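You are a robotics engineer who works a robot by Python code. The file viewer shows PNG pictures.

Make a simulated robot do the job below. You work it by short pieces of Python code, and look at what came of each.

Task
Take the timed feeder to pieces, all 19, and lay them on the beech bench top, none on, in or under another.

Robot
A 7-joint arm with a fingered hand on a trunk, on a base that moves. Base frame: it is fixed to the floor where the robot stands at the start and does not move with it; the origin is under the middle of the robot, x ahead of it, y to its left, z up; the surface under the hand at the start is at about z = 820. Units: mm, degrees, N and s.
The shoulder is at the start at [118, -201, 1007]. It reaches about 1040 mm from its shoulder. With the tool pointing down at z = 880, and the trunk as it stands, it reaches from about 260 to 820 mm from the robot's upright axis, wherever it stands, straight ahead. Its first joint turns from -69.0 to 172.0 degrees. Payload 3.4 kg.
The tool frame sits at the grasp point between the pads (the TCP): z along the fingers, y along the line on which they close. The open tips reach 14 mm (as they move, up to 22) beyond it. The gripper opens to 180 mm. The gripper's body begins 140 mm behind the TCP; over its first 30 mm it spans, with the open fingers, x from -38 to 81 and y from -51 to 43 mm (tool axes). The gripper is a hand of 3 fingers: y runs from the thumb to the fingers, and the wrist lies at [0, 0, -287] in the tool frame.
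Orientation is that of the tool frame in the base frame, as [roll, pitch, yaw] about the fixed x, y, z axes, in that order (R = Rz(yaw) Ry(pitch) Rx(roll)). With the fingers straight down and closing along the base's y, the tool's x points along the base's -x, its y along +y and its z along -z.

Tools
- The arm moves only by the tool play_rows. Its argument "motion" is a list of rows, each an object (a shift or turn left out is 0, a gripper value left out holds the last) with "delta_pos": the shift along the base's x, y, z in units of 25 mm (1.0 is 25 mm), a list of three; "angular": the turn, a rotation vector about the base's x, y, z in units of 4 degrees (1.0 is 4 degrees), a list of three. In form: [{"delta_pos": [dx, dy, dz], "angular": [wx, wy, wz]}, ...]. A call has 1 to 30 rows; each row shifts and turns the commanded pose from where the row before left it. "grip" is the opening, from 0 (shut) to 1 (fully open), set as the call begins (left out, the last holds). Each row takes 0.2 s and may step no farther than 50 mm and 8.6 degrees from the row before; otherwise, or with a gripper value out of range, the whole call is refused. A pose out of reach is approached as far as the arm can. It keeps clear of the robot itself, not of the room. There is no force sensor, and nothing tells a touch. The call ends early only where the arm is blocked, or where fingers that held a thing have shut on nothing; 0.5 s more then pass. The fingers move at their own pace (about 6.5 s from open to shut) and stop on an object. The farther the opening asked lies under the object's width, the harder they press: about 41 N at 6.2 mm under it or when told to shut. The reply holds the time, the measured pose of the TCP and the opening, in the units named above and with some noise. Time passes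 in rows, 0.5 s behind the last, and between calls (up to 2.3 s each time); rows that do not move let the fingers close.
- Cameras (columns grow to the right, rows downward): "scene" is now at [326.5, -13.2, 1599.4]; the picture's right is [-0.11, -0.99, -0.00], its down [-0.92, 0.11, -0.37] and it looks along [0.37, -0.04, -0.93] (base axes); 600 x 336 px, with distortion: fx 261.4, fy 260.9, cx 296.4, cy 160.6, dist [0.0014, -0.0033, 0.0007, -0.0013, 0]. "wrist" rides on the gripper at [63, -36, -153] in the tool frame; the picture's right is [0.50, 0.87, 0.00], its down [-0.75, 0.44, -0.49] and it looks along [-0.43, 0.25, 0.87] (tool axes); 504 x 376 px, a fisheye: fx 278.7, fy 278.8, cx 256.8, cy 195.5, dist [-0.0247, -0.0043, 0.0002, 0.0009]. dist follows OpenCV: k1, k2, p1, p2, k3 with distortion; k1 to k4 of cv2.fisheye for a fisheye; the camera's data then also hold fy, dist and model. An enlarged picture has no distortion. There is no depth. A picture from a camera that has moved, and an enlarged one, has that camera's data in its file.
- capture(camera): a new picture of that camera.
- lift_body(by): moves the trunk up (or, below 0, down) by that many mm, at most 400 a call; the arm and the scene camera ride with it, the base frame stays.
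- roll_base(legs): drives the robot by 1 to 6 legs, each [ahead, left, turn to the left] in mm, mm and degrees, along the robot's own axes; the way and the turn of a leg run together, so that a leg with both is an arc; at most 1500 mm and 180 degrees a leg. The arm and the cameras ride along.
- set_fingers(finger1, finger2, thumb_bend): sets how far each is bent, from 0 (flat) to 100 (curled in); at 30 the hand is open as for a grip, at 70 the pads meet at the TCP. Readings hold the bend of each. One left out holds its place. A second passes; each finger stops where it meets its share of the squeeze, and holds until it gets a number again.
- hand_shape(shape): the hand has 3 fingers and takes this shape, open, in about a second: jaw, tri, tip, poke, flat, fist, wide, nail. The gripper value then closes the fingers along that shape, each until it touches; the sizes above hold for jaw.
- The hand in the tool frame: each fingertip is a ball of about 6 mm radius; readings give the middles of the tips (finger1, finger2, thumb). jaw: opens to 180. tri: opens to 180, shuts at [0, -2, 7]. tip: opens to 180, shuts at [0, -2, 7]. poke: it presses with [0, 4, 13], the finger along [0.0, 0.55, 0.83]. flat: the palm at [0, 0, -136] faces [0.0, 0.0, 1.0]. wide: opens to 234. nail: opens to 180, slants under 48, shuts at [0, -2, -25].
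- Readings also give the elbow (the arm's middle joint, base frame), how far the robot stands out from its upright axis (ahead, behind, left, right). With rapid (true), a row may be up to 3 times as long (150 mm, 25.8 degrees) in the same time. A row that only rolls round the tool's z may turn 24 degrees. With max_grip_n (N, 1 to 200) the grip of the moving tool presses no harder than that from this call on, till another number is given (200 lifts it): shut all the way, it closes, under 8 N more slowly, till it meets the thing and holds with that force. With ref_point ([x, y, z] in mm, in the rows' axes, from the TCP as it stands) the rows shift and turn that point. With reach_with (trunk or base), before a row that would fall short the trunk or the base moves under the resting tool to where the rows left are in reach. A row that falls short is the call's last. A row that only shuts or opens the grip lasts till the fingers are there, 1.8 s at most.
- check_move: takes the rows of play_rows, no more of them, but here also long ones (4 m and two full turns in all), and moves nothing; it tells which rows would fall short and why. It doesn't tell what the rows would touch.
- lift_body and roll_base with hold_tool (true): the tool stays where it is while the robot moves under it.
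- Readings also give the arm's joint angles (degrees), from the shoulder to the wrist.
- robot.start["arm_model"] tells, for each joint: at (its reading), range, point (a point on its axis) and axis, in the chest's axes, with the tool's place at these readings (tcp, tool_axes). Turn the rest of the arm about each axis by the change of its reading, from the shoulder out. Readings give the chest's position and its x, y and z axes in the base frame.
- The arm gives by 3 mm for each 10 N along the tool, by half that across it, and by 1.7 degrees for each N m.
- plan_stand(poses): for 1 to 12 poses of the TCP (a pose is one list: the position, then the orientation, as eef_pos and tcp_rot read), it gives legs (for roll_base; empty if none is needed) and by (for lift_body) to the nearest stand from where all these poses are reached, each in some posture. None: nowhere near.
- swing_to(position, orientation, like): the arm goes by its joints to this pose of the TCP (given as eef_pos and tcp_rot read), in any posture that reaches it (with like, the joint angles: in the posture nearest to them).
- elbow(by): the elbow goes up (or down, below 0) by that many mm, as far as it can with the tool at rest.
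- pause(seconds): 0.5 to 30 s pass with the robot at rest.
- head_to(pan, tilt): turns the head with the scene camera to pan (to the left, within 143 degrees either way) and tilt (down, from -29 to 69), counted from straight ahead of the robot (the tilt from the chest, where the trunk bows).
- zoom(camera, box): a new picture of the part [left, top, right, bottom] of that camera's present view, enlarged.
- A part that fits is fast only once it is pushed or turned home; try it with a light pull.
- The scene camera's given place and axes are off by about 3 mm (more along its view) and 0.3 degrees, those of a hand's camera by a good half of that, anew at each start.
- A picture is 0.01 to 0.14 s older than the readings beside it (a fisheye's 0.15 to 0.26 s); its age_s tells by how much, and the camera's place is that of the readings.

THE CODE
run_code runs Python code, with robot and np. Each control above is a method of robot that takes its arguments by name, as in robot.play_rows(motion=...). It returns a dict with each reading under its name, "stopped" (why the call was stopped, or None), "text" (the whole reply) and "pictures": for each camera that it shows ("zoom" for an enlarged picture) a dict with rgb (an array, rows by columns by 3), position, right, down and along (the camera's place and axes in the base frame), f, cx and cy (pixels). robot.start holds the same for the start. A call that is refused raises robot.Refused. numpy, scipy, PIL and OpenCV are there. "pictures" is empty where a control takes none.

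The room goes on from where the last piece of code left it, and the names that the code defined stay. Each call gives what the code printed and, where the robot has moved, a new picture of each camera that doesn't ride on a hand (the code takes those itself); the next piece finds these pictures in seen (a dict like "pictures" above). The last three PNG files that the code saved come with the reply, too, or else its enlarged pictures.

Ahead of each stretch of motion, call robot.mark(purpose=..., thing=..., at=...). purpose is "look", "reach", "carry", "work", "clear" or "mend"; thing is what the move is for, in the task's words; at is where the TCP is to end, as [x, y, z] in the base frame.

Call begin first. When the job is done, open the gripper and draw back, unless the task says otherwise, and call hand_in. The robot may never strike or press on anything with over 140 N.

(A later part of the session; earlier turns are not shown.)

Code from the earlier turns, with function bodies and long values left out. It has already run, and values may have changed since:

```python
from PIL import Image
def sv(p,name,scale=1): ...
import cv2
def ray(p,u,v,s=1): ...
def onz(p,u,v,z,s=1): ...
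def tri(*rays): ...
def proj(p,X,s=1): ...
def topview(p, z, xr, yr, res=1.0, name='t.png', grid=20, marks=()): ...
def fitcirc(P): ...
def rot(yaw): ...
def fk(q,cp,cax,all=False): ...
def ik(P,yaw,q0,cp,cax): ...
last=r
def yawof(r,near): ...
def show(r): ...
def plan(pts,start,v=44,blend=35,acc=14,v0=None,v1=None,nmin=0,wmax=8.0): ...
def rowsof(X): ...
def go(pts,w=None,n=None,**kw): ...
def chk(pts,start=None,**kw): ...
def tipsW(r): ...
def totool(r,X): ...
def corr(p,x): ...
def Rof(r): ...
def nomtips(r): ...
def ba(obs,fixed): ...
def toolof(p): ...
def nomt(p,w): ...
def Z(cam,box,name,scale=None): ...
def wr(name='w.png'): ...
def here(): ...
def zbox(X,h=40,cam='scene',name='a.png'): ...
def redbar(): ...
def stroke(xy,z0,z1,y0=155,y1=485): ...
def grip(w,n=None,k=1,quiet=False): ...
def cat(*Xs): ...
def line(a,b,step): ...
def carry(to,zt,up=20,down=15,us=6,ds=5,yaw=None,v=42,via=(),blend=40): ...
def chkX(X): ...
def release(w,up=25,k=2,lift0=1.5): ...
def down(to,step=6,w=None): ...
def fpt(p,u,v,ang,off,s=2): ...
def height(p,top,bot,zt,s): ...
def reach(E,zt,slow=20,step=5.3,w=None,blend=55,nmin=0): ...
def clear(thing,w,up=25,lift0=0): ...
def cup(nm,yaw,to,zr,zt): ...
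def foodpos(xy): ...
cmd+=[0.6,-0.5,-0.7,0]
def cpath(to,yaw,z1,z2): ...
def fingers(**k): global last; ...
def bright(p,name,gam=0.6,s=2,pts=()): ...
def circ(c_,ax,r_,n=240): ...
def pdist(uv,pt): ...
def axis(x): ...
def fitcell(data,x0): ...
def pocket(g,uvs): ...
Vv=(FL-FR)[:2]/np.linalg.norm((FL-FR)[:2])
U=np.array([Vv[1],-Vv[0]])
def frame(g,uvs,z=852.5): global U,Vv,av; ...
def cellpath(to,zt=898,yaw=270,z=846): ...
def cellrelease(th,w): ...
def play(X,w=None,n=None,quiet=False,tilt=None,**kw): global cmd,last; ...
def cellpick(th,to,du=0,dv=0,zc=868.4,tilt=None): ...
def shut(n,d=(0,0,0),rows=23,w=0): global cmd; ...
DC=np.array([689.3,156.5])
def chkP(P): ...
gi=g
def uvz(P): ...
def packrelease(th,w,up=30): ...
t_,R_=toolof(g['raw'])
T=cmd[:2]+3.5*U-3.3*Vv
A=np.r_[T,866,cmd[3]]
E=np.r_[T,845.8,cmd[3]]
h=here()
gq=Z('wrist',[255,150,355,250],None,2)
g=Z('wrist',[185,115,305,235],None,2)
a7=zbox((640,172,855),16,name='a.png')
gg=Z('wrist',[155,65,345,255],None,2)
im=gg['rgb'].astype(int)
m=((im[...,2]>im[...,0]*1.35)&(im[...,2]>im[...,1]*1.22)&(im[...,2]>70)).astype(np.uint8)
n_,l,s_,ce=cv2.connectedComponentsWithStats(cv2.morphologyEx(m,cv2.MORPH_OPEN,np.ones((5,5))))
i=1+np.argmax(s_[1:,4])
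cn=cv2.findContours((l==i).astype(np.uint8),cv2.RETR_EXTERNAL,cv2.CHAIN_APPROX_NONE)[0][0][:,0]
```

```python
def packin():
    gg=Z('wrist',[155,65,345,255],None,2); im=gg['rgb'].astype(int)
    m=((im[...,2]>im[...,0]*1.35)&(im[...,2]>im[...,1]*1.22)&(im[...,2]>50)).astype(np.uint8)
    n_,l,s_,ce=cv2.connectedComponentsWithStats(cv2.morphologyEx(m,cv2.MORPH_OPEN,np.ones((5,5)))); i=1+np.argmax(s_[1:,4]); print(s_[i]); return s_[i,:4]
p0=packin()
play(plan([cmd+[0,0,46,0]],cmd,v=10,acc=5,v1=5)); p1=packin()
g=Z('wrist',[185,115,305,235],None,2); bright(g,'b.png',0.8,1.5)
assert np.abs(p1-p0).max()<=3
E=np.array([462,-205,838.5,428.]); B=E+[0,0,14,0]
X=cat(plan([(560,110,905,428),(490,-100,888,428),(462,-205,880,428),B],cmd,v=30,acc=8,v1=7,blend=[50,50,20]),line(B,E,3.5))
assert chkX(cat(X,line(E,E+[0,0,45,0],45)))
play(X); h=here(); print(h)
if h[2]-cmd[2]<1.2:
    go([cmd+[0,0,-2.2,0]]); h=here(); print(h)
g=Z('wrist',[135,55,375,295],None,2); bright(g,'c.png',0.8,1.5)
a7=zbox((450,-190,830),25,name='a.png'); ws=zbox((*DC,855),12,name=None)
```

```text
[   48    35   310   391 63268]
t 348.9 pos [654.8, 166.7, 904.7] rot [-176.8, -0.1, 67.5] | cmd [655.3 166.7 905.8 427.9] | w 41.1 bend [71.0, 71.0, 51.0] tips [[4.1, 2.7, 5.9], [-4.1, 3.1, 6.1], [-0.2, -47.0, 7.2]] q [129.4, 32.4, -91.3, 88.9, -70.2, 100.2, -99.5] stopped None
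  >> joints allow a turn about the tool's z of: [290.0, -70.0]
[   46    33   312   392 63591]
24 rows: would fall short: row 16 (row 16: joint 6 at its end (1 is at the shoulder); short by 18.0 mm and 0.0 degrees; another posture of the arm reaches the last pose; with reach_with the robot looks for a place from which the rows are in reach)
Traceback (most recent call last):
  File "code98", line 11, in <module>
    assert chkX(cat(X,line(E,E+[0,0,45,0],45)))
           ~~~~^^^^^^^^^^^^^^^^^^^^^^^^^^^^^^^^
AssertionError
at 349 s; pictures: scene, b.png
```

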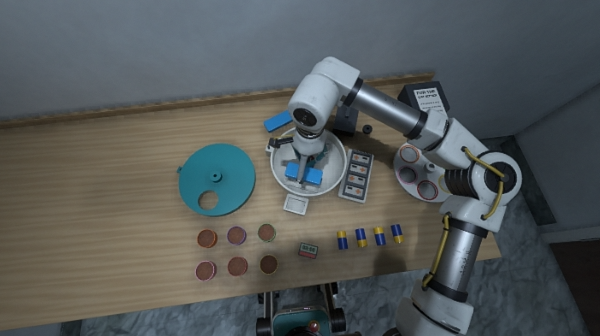

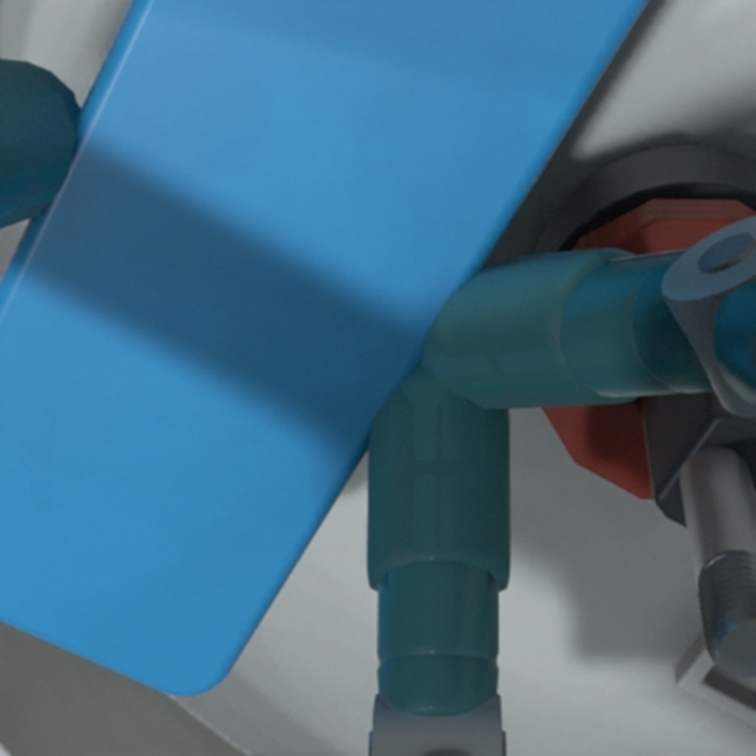

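```python
def ppath(x,y,yaw,zl=874):
    E=np.array([x,y,838.5,yaw]); B=E+[0,0,14,0]
    return cat(plan([(560,110,905,428+(yaw-428)*0.25),(500,-70,888,428+(yaw-428)*0.75),(x,y,zl,yaw),B],cmd,v=30,acc=8,v1=7,blend=[50,50,20]),line(B,E,3.5))
for o in [(462,-175,428),(470,-185,400),(465,-190,360),(465,-200,360),(470,-205,390)]:
    X=ppath(*o); E=X[-1]; print(o); chkX(cat(X,line(E,E+[0,0,35,0],45),line(E+[0,0,35,0],[540,-60,930,E[3]],60)))
```

```text
(462, -175, 428)
26 rows: every row is in reach
(470, -185, 400)
26 rows: every row is in reach
(465, -190, 360)
26 rows: every row is in reach
(465, -200, 360)
26 rows: every row is in reach
(470, -205, 390)
26 rows: every row is in reach
at 349 s; pictures: scene
```

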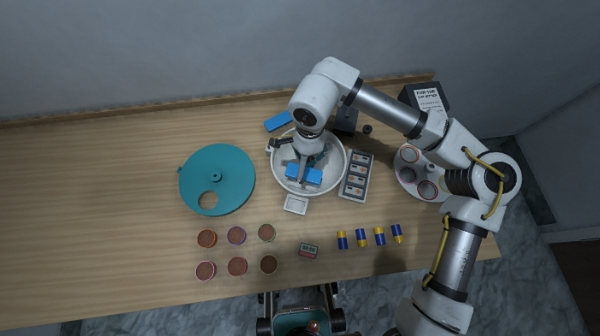

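```python
robot.mark(purpose='carry',thing='front ice pack of the timed feeder',at=[462,-175,838])
play(ppath(462,-175,428)); h=here(); print(h)
if h[2]-cmd[2]<1.2:
    go([cmd+[0,0,-2.2,0]]); h=here(); print(h)
g=Z('wrist',[135,55,375,295],None,2); bright(g,'c.png',0.8,1.5)
a7=zbox((450,-170,830),25,name='a.png'); ws=zbox((*DC,855),12,name='b.png')
```

```text
t 353.6 pos [462.2, -175.2, 838.3] rot [-176.9, 0.2, 68.0] | cmd [ 462.  -175.   838.5  428. ] | w 41.1 bend [71.0, 71.0, 51.0] tips [[4.1, 2.7, 5.9], [-4.1, 3.1, 6.1], [-0.2, -47.0, 7.2]] q [124.4, 94.2, -84.8, 119.4, -78.6, 110.4, -130.9] stopped None
  >> joints allow a turn about the tool's z of: [300.0, -40.0]
[ 461.7 -174.2  838.4]
t 354.3 pos [463.5, -173.7, 838.1] rot [-176.9, 0.1, 68.1] | cmd [ 462.  -175.   836.3  428. ] | w 41.1 bend [71.0, 71.0, 51.0] tips [[3.1, 2.1, 6.3], [-4.1, 2.5, 6.3], [-0.2, -47.0, 7.2]] q [125.0, 94.2, -84.9, 119.3, -78.4, 110.7, -130.9] stopped None
  >> joints allow a turn about the tool's z of: [300.0, -40.0]
[ 462.2 -173.9  837.6]
at 354 s; pictures: scene, c.png, a.png, b.png
```

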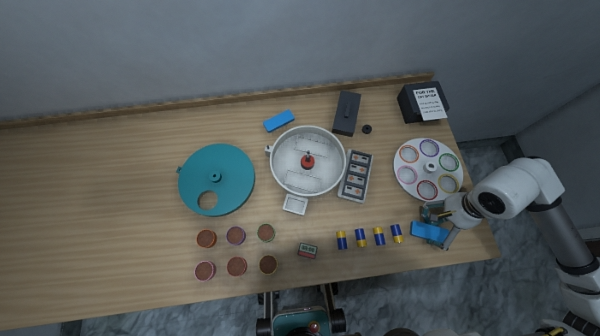

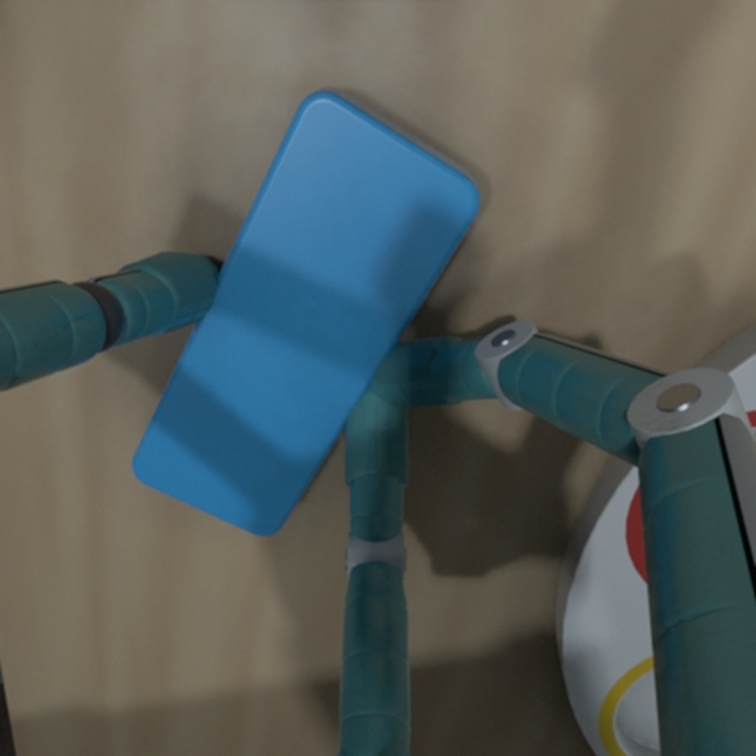

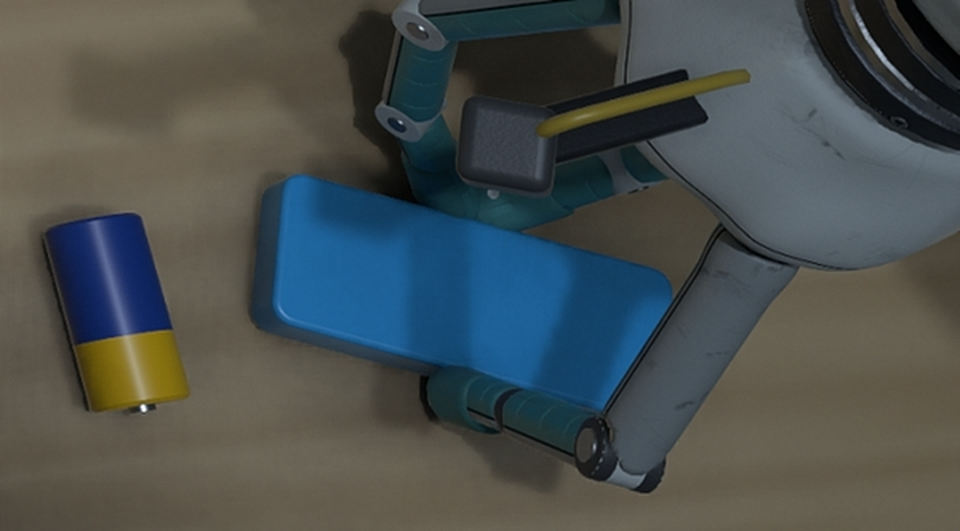

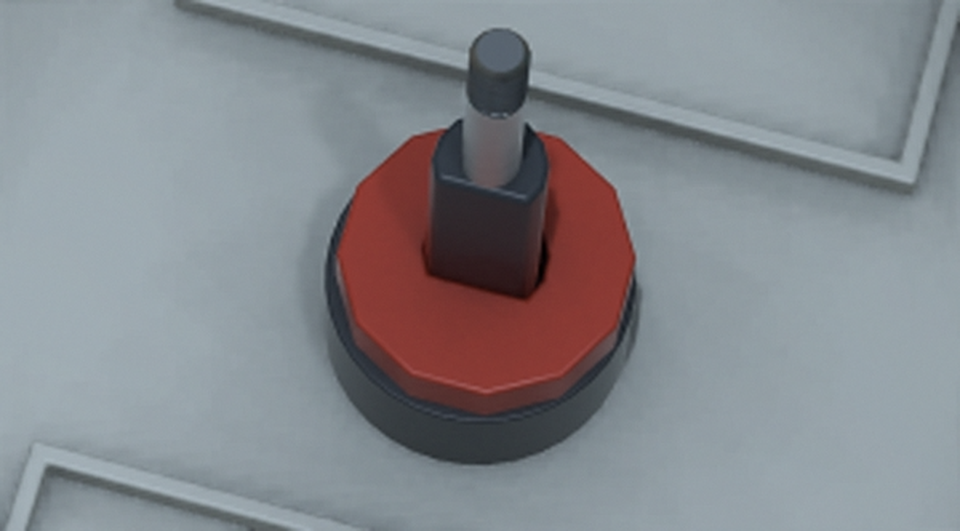

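```python
print('thickness',height(ws,(486,392),(484,415),853.5,1.6),'boss',height(ws,(480,422),(478,464),844.5,1.6))
P=np.array([onz(ws,*uv,853.5,1.6) for uv in [(486,392),(560,374),(616,325),(636,257),(615,189),(357,191),(337,256),(358,324),(412,374)]]); print(fitcirc(P)[:2],np.degrees(np.arctan2(P[:,1]-DC[1],P[:,0]-DC[0]))%30)
print('boss',fitcirc([onz(ws,*uv,844.5,1.6) for uv in [(325,270),(345,350),(400,402),(480,422),(565,402),(620,350),(640,290)]])[:2])
packrelease('front ice pack of the timed feeder',88,up=22)
WC=DC+2*U-1.3*Vv
X=plan([(cmd[0]+12,cmd[1]+12,876,428),(560,-10,935,415),(640,95,962,403),(*WC,962,398),(*WC,885,398)],cmd,v=40,blend=[15,50,50,28],v1=5,acc=11); assert chkX(X)
robot.mark(purpose='reach',thing='red drive wheel of the timed feeder',at=[*map(float,WC),858])
c_,s_=np.cos(np.radians(-18)),np.sin(np.radians(-18))
play(X,w=58,tilt=-3.1*np.array([[c_,-s_],[s_,c_]])@Vv); print(here())
g=Z('wrist',[195,115,315,235],None,2); bright(g,'c.png',0.8)
a7=zbox((*DC,860),14,name='a.png')
```

```text
thickness 9.16360820952059 boss 17.22984331267446
(array([690.8, 155.5]), 20.7) [24.7 26.7 27.6 26.5 24.6 20.5 19.6 20.6 22.4]
boss (array([691.3, 155.8]), 22.3)
t 358.8 pos [459.5, -173.3, 859.8] rot [-176.9, 0.1, 68.0] | cmd [ 459.2 -173.9  861.3  428. ] | w 88.5 bend [50.0, 50.0, 50.0] tips [[43.0, 25.4, 7.6], [-43.9, 25.6, 7.6], [-0.5, -50.9, 7.2]] q [126.1, 93.1, -82.3, 118.5, -76.5, 113.8, -129.9] stopped None
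  >> joints allow a turn about the tool's z of: [300.0, -40.0]
17 rows: every row is in reach
t 362.6 pos [690.9, 154.6, 883.4] rot [-179.8, 0.2, 38.0] | cmd [690.7 154.5 885.  398. ] | w 56.4 bend [57.0, 57.0, 58.0] tips [[30.2, 17.7, 7.9], [-31.3, 18.6, 7.7], [-0.3, -35.2, 7.6]] q [130.9, 32.3, -97.2, 86.4, -72.1, 95.8, -74.4] stopped None
  >> joints allow a turn about the tool's z of: [260.0, -100.0]
[691.8 155.6 882.8]
at 363 s; pictures: scene, c.png, a.png
```

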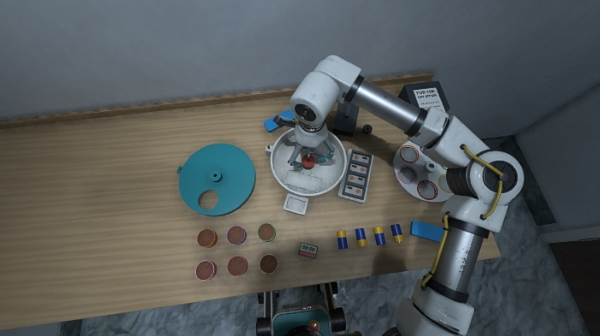

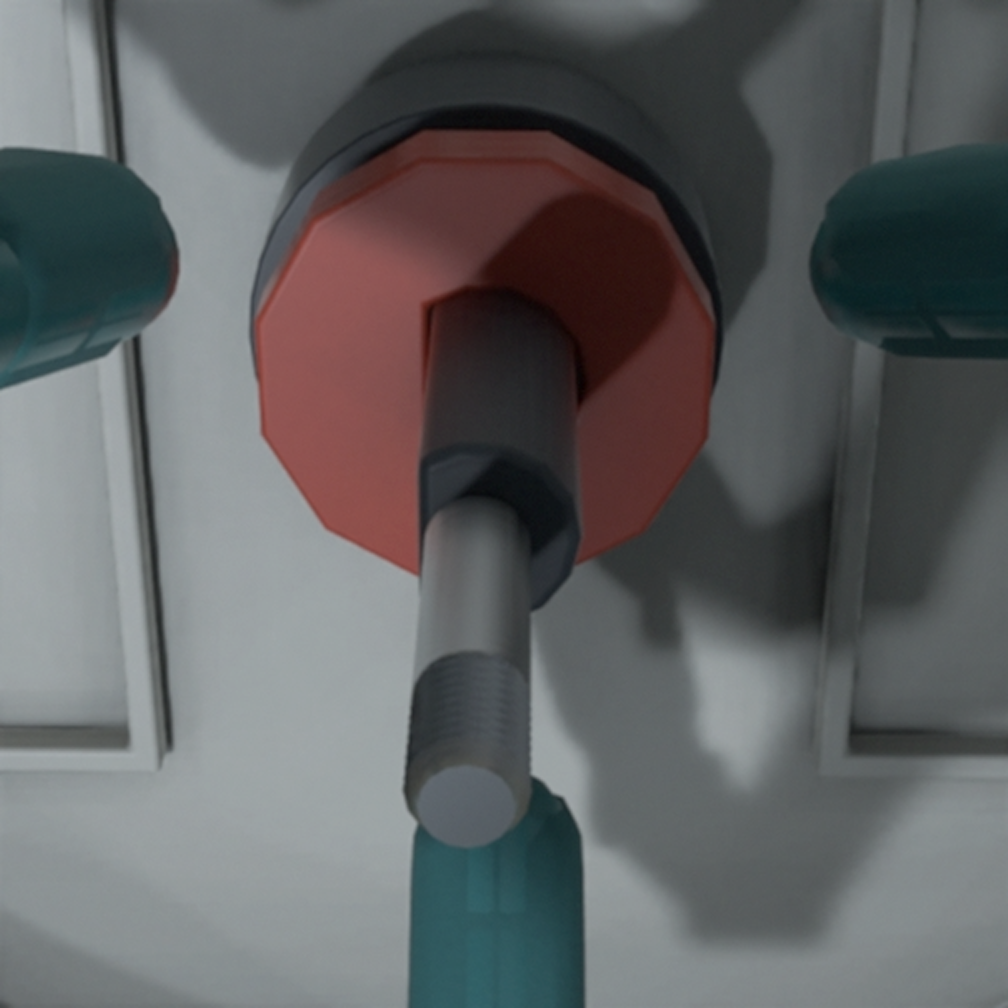

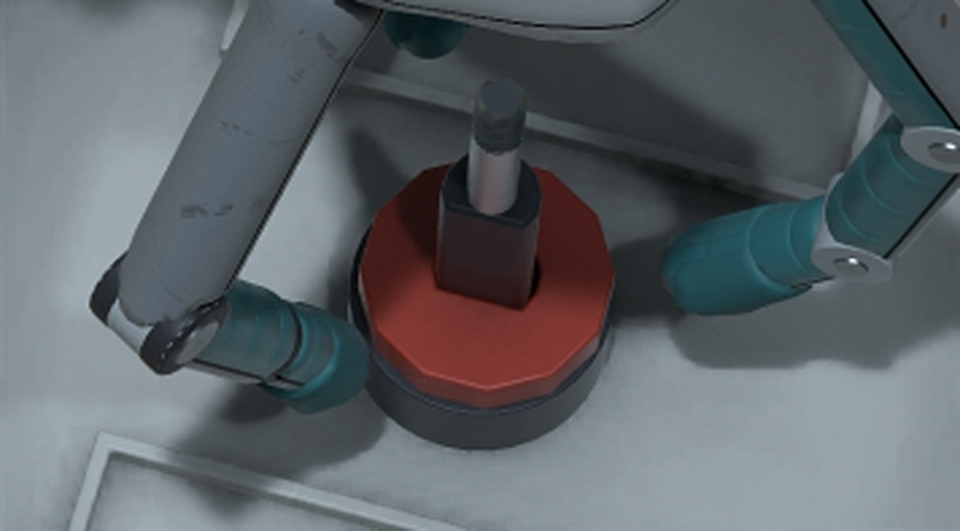

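```python
t_,R_=toolof(g['raw']); print(t_)
V=[(421,160),(549,160),(656,220),(714,322),(707,435),(646,529),(326,527),(263,433),(256,321),(314,219)]
for z in (850,852,854,856): print(z,fitcirc([onz(g,*v,z,2) for v in V])[:2],height(g,(485,160),(485,129),z,2))
print(tri(ray(g,485,379,2),ray(a7,487,274,1.6)),tri(ray(g,466,806,2),ray(a7,501,99,1.6)))
```

```text
[692.6 156.7 882.3]
850 (array([690.7, 154.6]), 20.8) 9.341092129106755
852 (array([691. , 155.4]), 20.6) 9.240694772412212
854 (array([691.3, 156.1]), 20.3) 9.140297415717555
856 (array([691.7, 156.8]), 20.1) 9.039900059023012
(array([690.8, 155.2, 851. ]), [0.1, 0.1]) (array([691.1, 155.8, 921.7]), [0.0, 0.0])
at 363 s; pictures: none, as the robot has not moved
```

```python
T=cmd[:2]+[-1.4,-1.2]
A=np.r_[T,870,cmd[3]]; E=np.r_[T,858.5,cmd[3]]
play(cat(line(cmd,A,5),line(A,E,3))); h=here(); print(h)
shut(12)
g=Z('wrist',[195,125,315,245],None,2); bright(g,'b.png',0.8,1.5)
assert 33<last['grip_width']<44
robot.mark(purpose='carry',thing='red drive wheel of the timed feeder',at=[535,-85,833])
play(cat(line(cmd,cmd+[0,0,4,0],1.34),line(cmd+[0,0,4,0],cmd+[0,0,12,0],2.7))); print(here())
g=Z('wrist',[195,125,315,245],None,2); bright(g,'c.png',0.8,1.5)
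a7=zbox((*DC,860),14,name='a.png')
```

```text
t 364.6 pos [689.3, 154.3, 859.1] rot [-179.8, 0.1, 38.0] | cmd [689.3 153.3 858.5 398. ] | w 56.4 bend [57.0, 57.0, 58.0] tips [[30.2, 17.7, 7.9], [-31.3, 18.6, 7.7], [-0.3, -35.2, 7.6]] q [128.9, 33.0, -97.7, 88.3, -73.7, 93.8, -73.6] stopped None
  >> joints allow a turn about the tool's z of: [260.0, -100.0]
[689.1 154.  858.2]
t 366.1 pos [687.3, 153.9, 857.7] rot [-179.8, 0.1, 38.0] | cmd [689.3 153.3 858.5 398. ] | w 36.9 bend [62.0, 62.0, 62.0] tips [[21.6, 12.9, 7.7], [-19.7, 12.4, 6.1], [-0.6, -22.9, 7.2]] q [128.9, 33.1, -97.7, 88.5, -73.7, 93.7, -73.5] stopped None
  >> joints allow a turn about the tool's z of: [260.0, -100.0]
[688.4 154.4 857.6]
t 367.7 pos [689.1, 154.6, 868.7] rot [-179.7, 0.1, 38.1] | cmd [689.3 153.3 870.5 398. ] | w 36.9 bend [62.0, 62.0, 62.0] tips [[21.6, 12.9, 7.7], [-19.7, 12.4, 6.1], [-0.6, -22.9, 7.2]] q [129.6, 32.7, -97.2, 87.6, -73.1, 94.7, -73.8] stopped None
  >> joints allow a turn about the tool's z of: [260.0, -100.0]
[689.4 154.7 868.6]
at 368 s; pictures: scene, b.png, c.png, a.png
```

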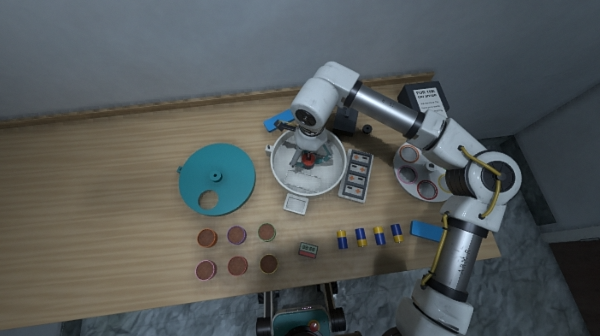

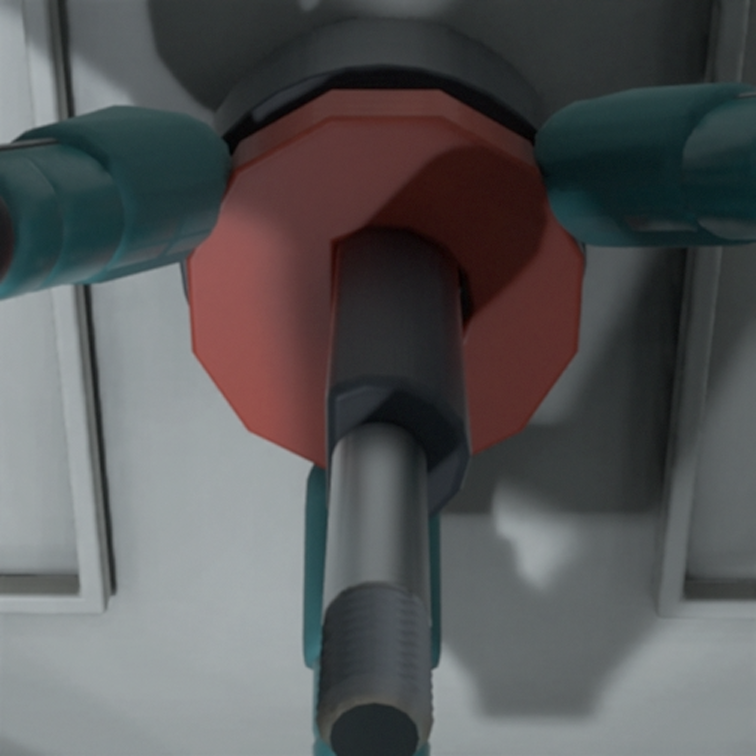

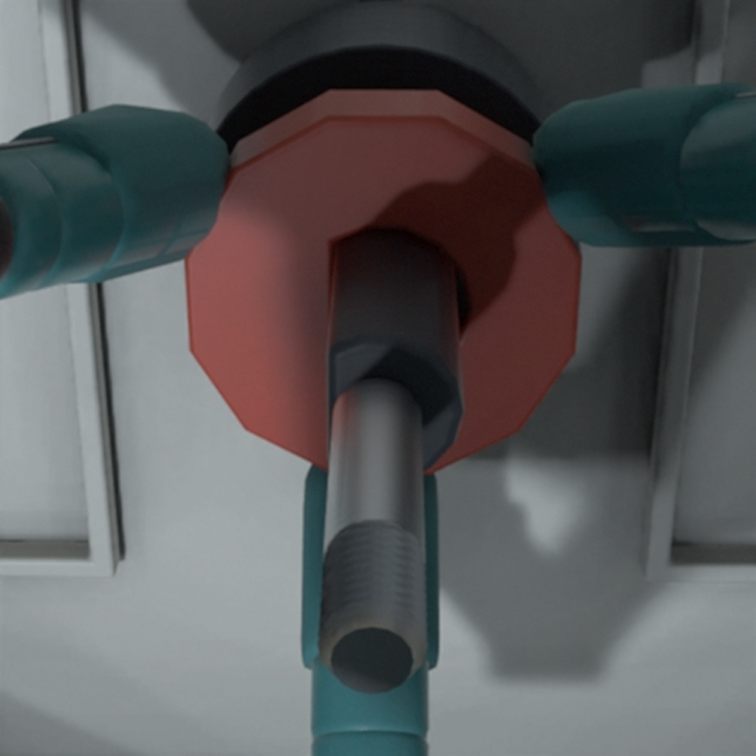

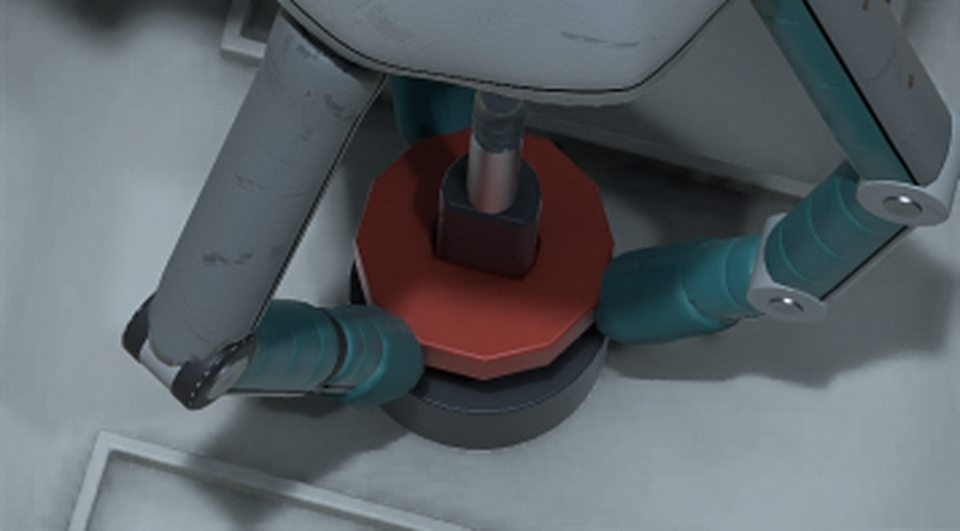

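```python
A=cmd+[0.3,0.2,0,0]; A[2]=906; B=A.copy(); B[2]=955
play(cat(line(cmd,A,4),line(A,B,7))); print(here())
g=Z('wrist',[195,115,315,235],None,2); bright(g,'c.png',0.8,1.5)
a7=zbox((*DC,870),14,name=None); bright(a7,'a.png',0.65,1.6)
```

```text
t 371.3 pos [689.9, 154.5, 952.2] rot [-179.8, 0.1, 38.0] | cmd [689.6 153.5 955.  398. ] | w 36.2 bend [62.0, 63.0, 62.0] tips [[22.8, 12.5, 6.9], [-19.7, 12.4, 6.1], [-0.6, -22.9, 7.2]] q [135.7, 30.4, -94.8, 81.0, -68.7, 102.1, -76.3] stopped None
  >> joints allow a turn about the tool's z of: [270.0, -90.0]
[690.2 154.3 952.8]
at 371 s; pictures: scene, c.png, a.png
```

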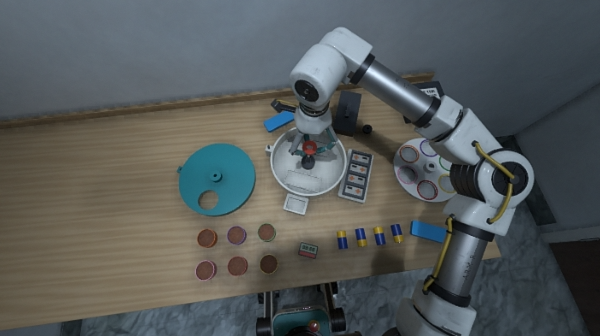

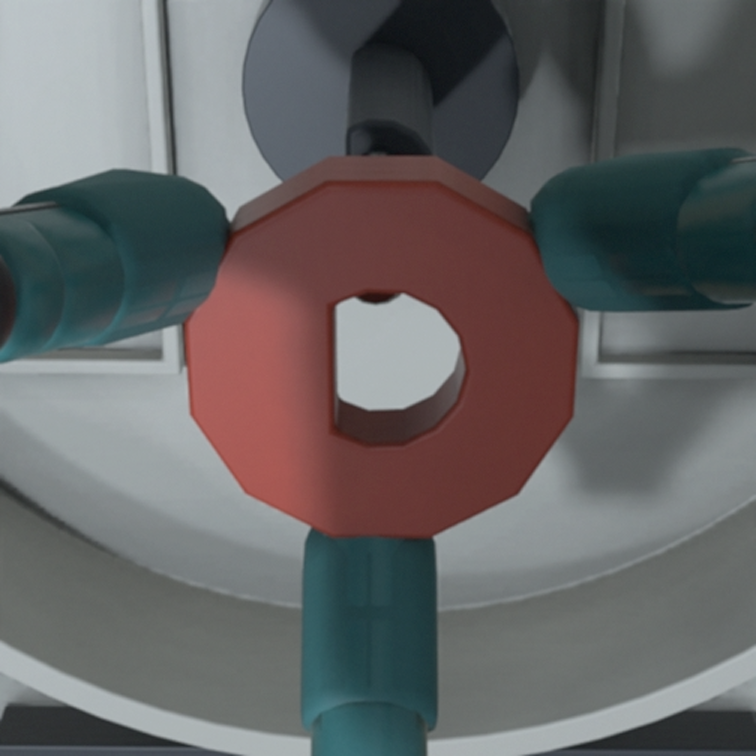

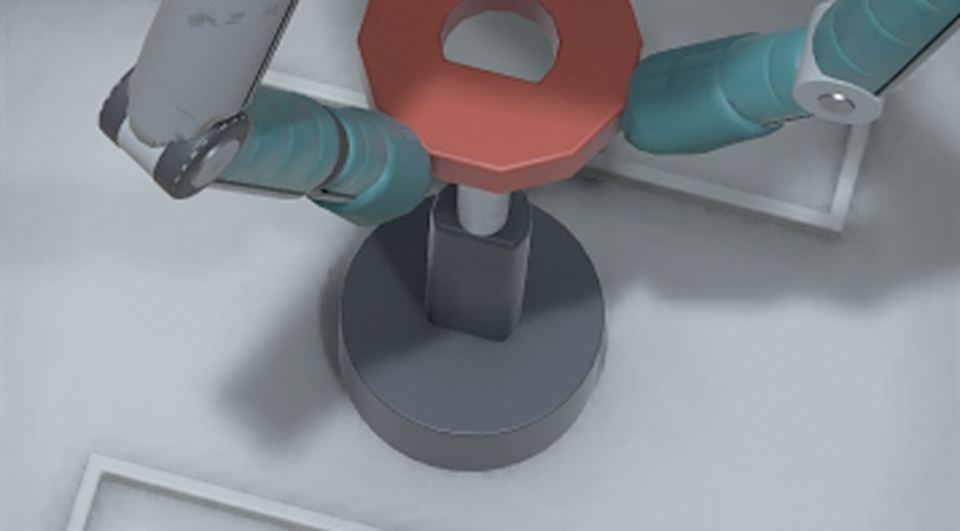

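```python
E=np.array([530,-86,832.3,398.]); B=E+[0,0,12,0]
X=cat(plan([(660,108,955,398),(530,-86,890,398),B],cmd,v=30,acc=8,v1=7,blend=[30,25]),line(B,E,3)); assert chkX(X)
robot.mark(purpose='carry',thing='red drive wheel of the timed feeder',at=[530,-86,833])
play(X); h=here(); print(h)
g=Z('wrist',[195,115,315,235],None,2); bright(g,'c.png',0.8,1)
a7=zbox((*DC,860),12,name=None); bright(a7,'a.png',0.65,1.6)
a8=zbox((742,277,875),6,name=None); a9=zbox((630,10,850),26,name=None)
Image.fromarray(np.vstack([(255*(p['rgb']/255.)**0.7).astype(np.uint8) for p in (a8,a9)])).resize((900,996),Image.LANCZOS).save('b.png')
```

```text
19 rows: every row is in reach
t 375.4 pos [530.4, -85.0, 833.5] rot [179.8, 0.4, 38.0] | cmd [530.  -86.  832.3 398. ] | w 36.7 bend [62.0, 63.0, 62.0] tips [[21.4, 12.7, 6.3], [-19.7, 12.4, 6.1], [-0.6, -22.9, 7.2]] q [130.7, 77.6, -95.0, 118.8, -78.5, 102.1, -86.1] stopped None
  >> joints allow a turn about the tool's z of: [260.0, -80.0]
[530.2 -84.8 833.6]
at 375 s; pictures: scene, c.png, a.png, b.png
```

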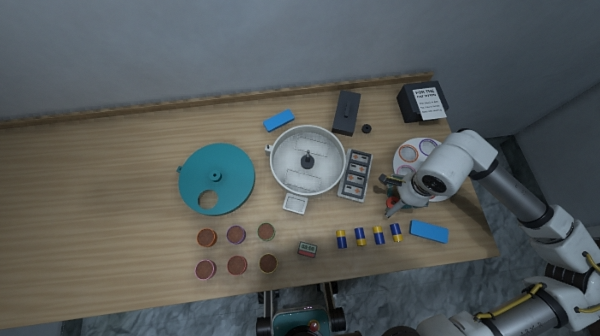

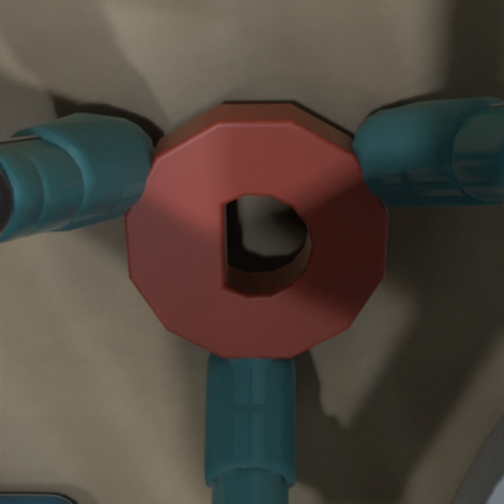

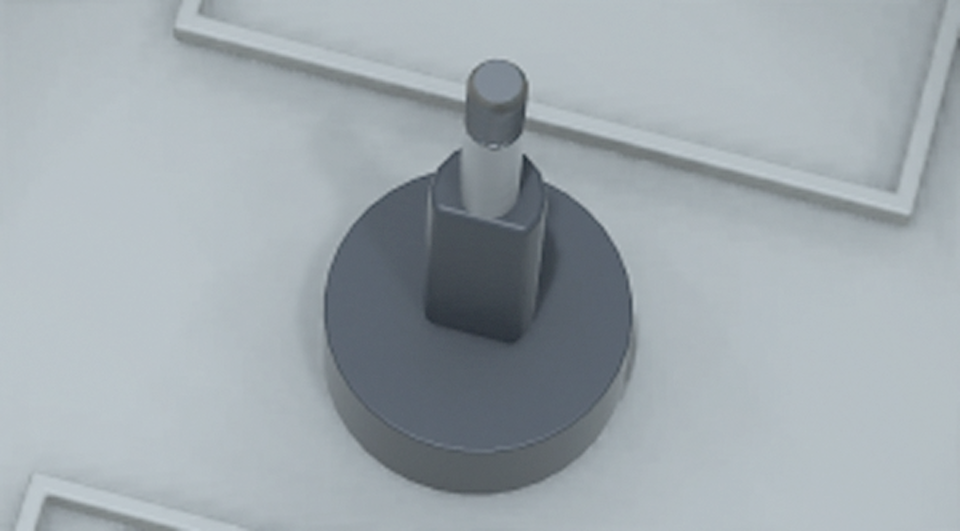

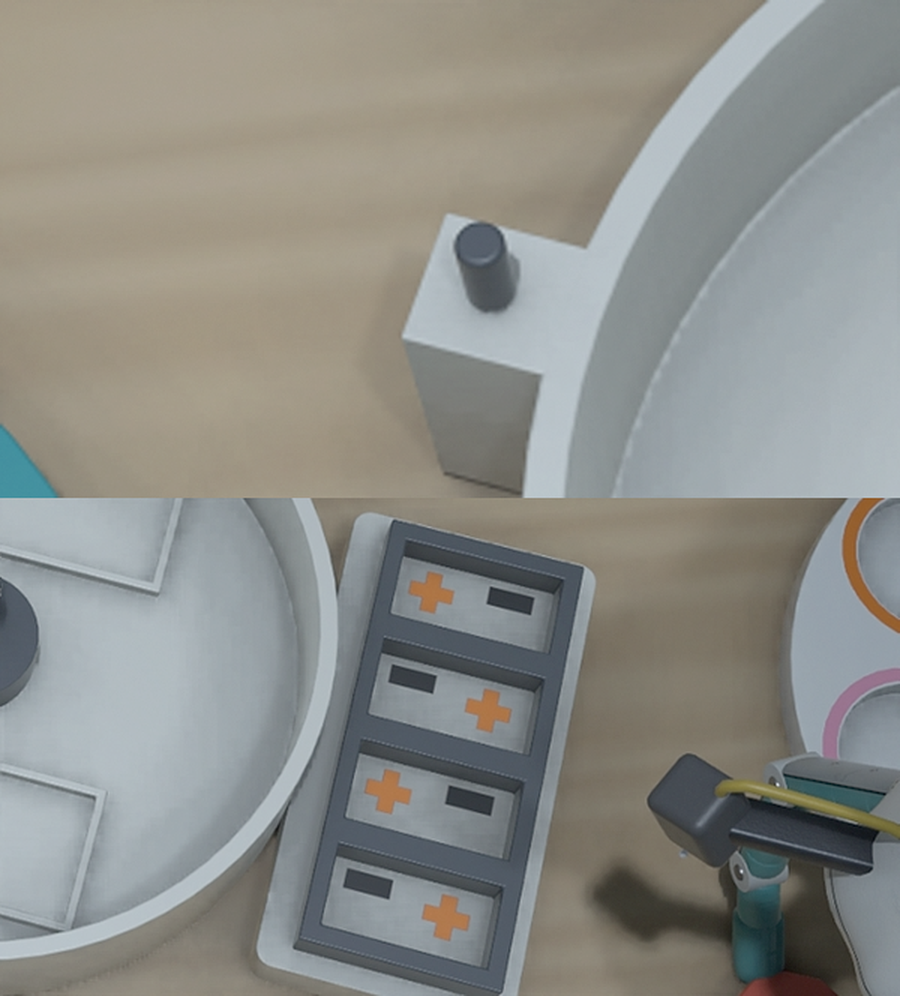

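```python
F=np.array([600,-130,1010,398.])
robot.mark(purpose='clear',thing='red drive wheel of the timed feeder',at=[600,-130,1010])
release(54,up=40,lift0=1.5)
X=plan([(545,-95,935,398),F],cmd,v=30,acc=10)
if not chkX(X):
    F=np.array([640,-90,990,398.]); X=plan([(560,-88,925,398),F],cmd,v=30,acc=10); assert chkX(X)
play(X,w=130)
p1=zbox((560,400,830),52,name='a.png'); p2=zbox((480,0,830),45,name='b.png'); p3=zbox((760,30,830),52,name='c.png')
```

```text
t 378.0 pos [529.0, -85.9, 870.9] rot [179.9, 0.3, 38.0] | cmd [530.  -86.  872.3 398. ] | w 53.6 bend [58.0, 58.0, 58.0] tips [[29.1, 17.6, 6.7], [-30.2, 17.0, 7.3], [0.2, -33.6, 8.1]] q [135.3, 76.1, -94.7, 116.7, -75.1, 105.8, -85.9] stopped None
  >> joints allow a turn about the tool's z of: [260.0, -80.0]
9 rows: every row is in reach
t 380.5 pos [599.0, -130.8, 1008.9] rot [179.9, 0.4, 38.0] | cmd [ 600. -130. 1010.  398.] | w 132.5 bend [41.0, 41.0, 41.0] tips [[61.0, 36.5, 8.1], [-61.8, 35.9, 8.3], [0.2, -70.4, 8.1]] q [154.6, 64.0, -105.7, 89.8, -70.5, 115.5, -100.9] stopped None
  >> joints allow a turn about the tool's z of: [270.0, -70.0]
at 380 s; pictures: scene, a.png, b.png, c.png
```

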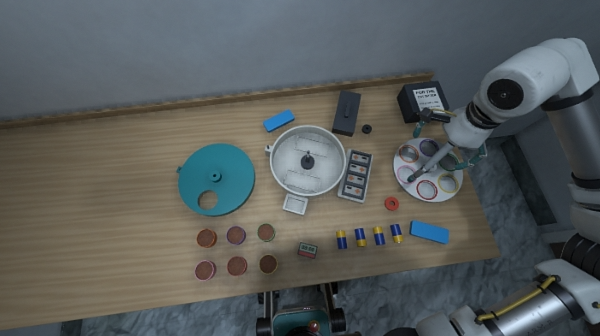

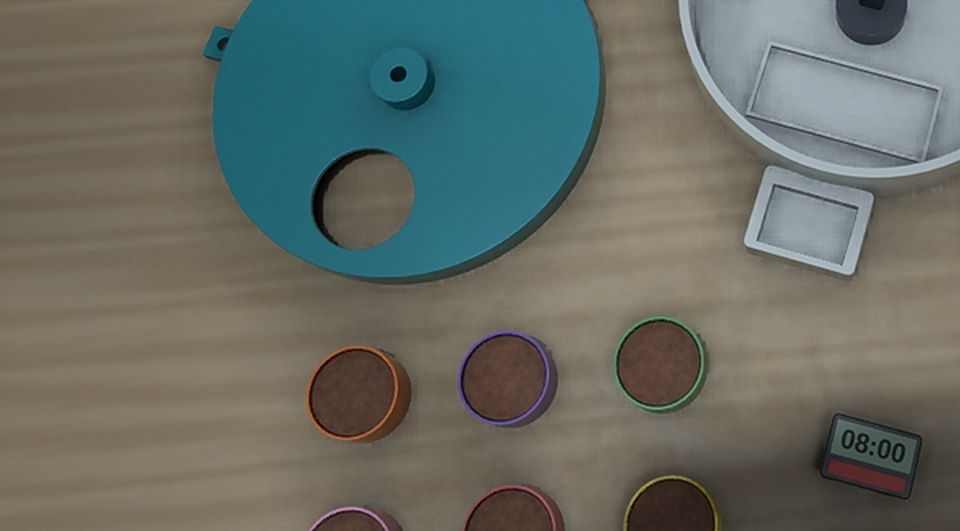

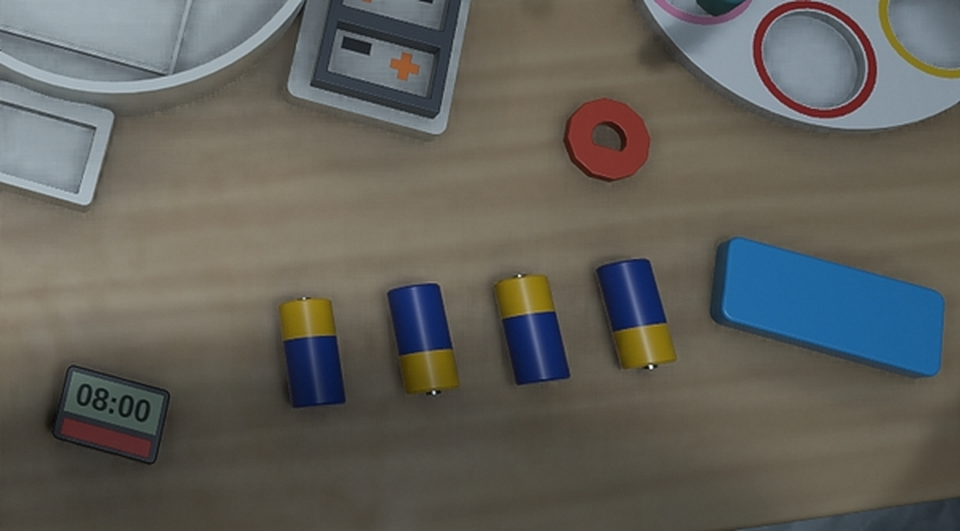

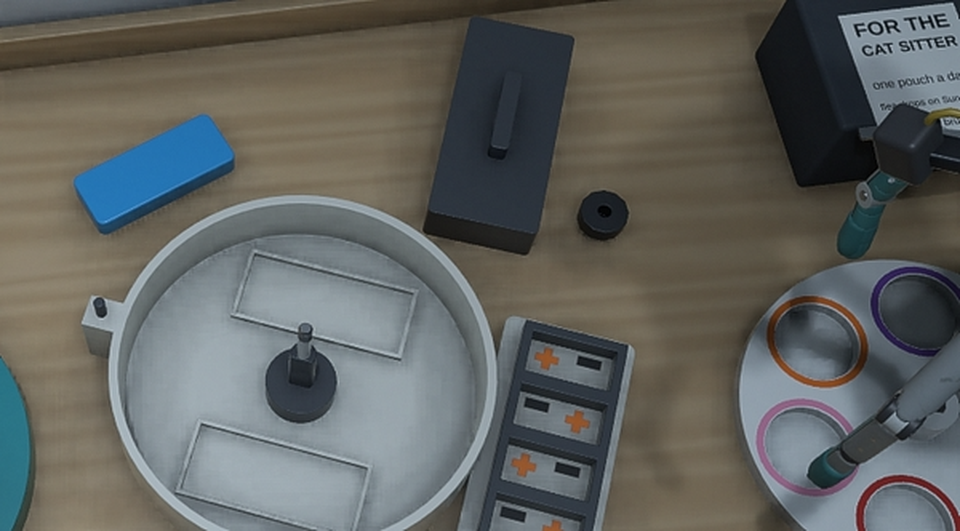

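Request:
hand_in()

```text
Handed in.
```

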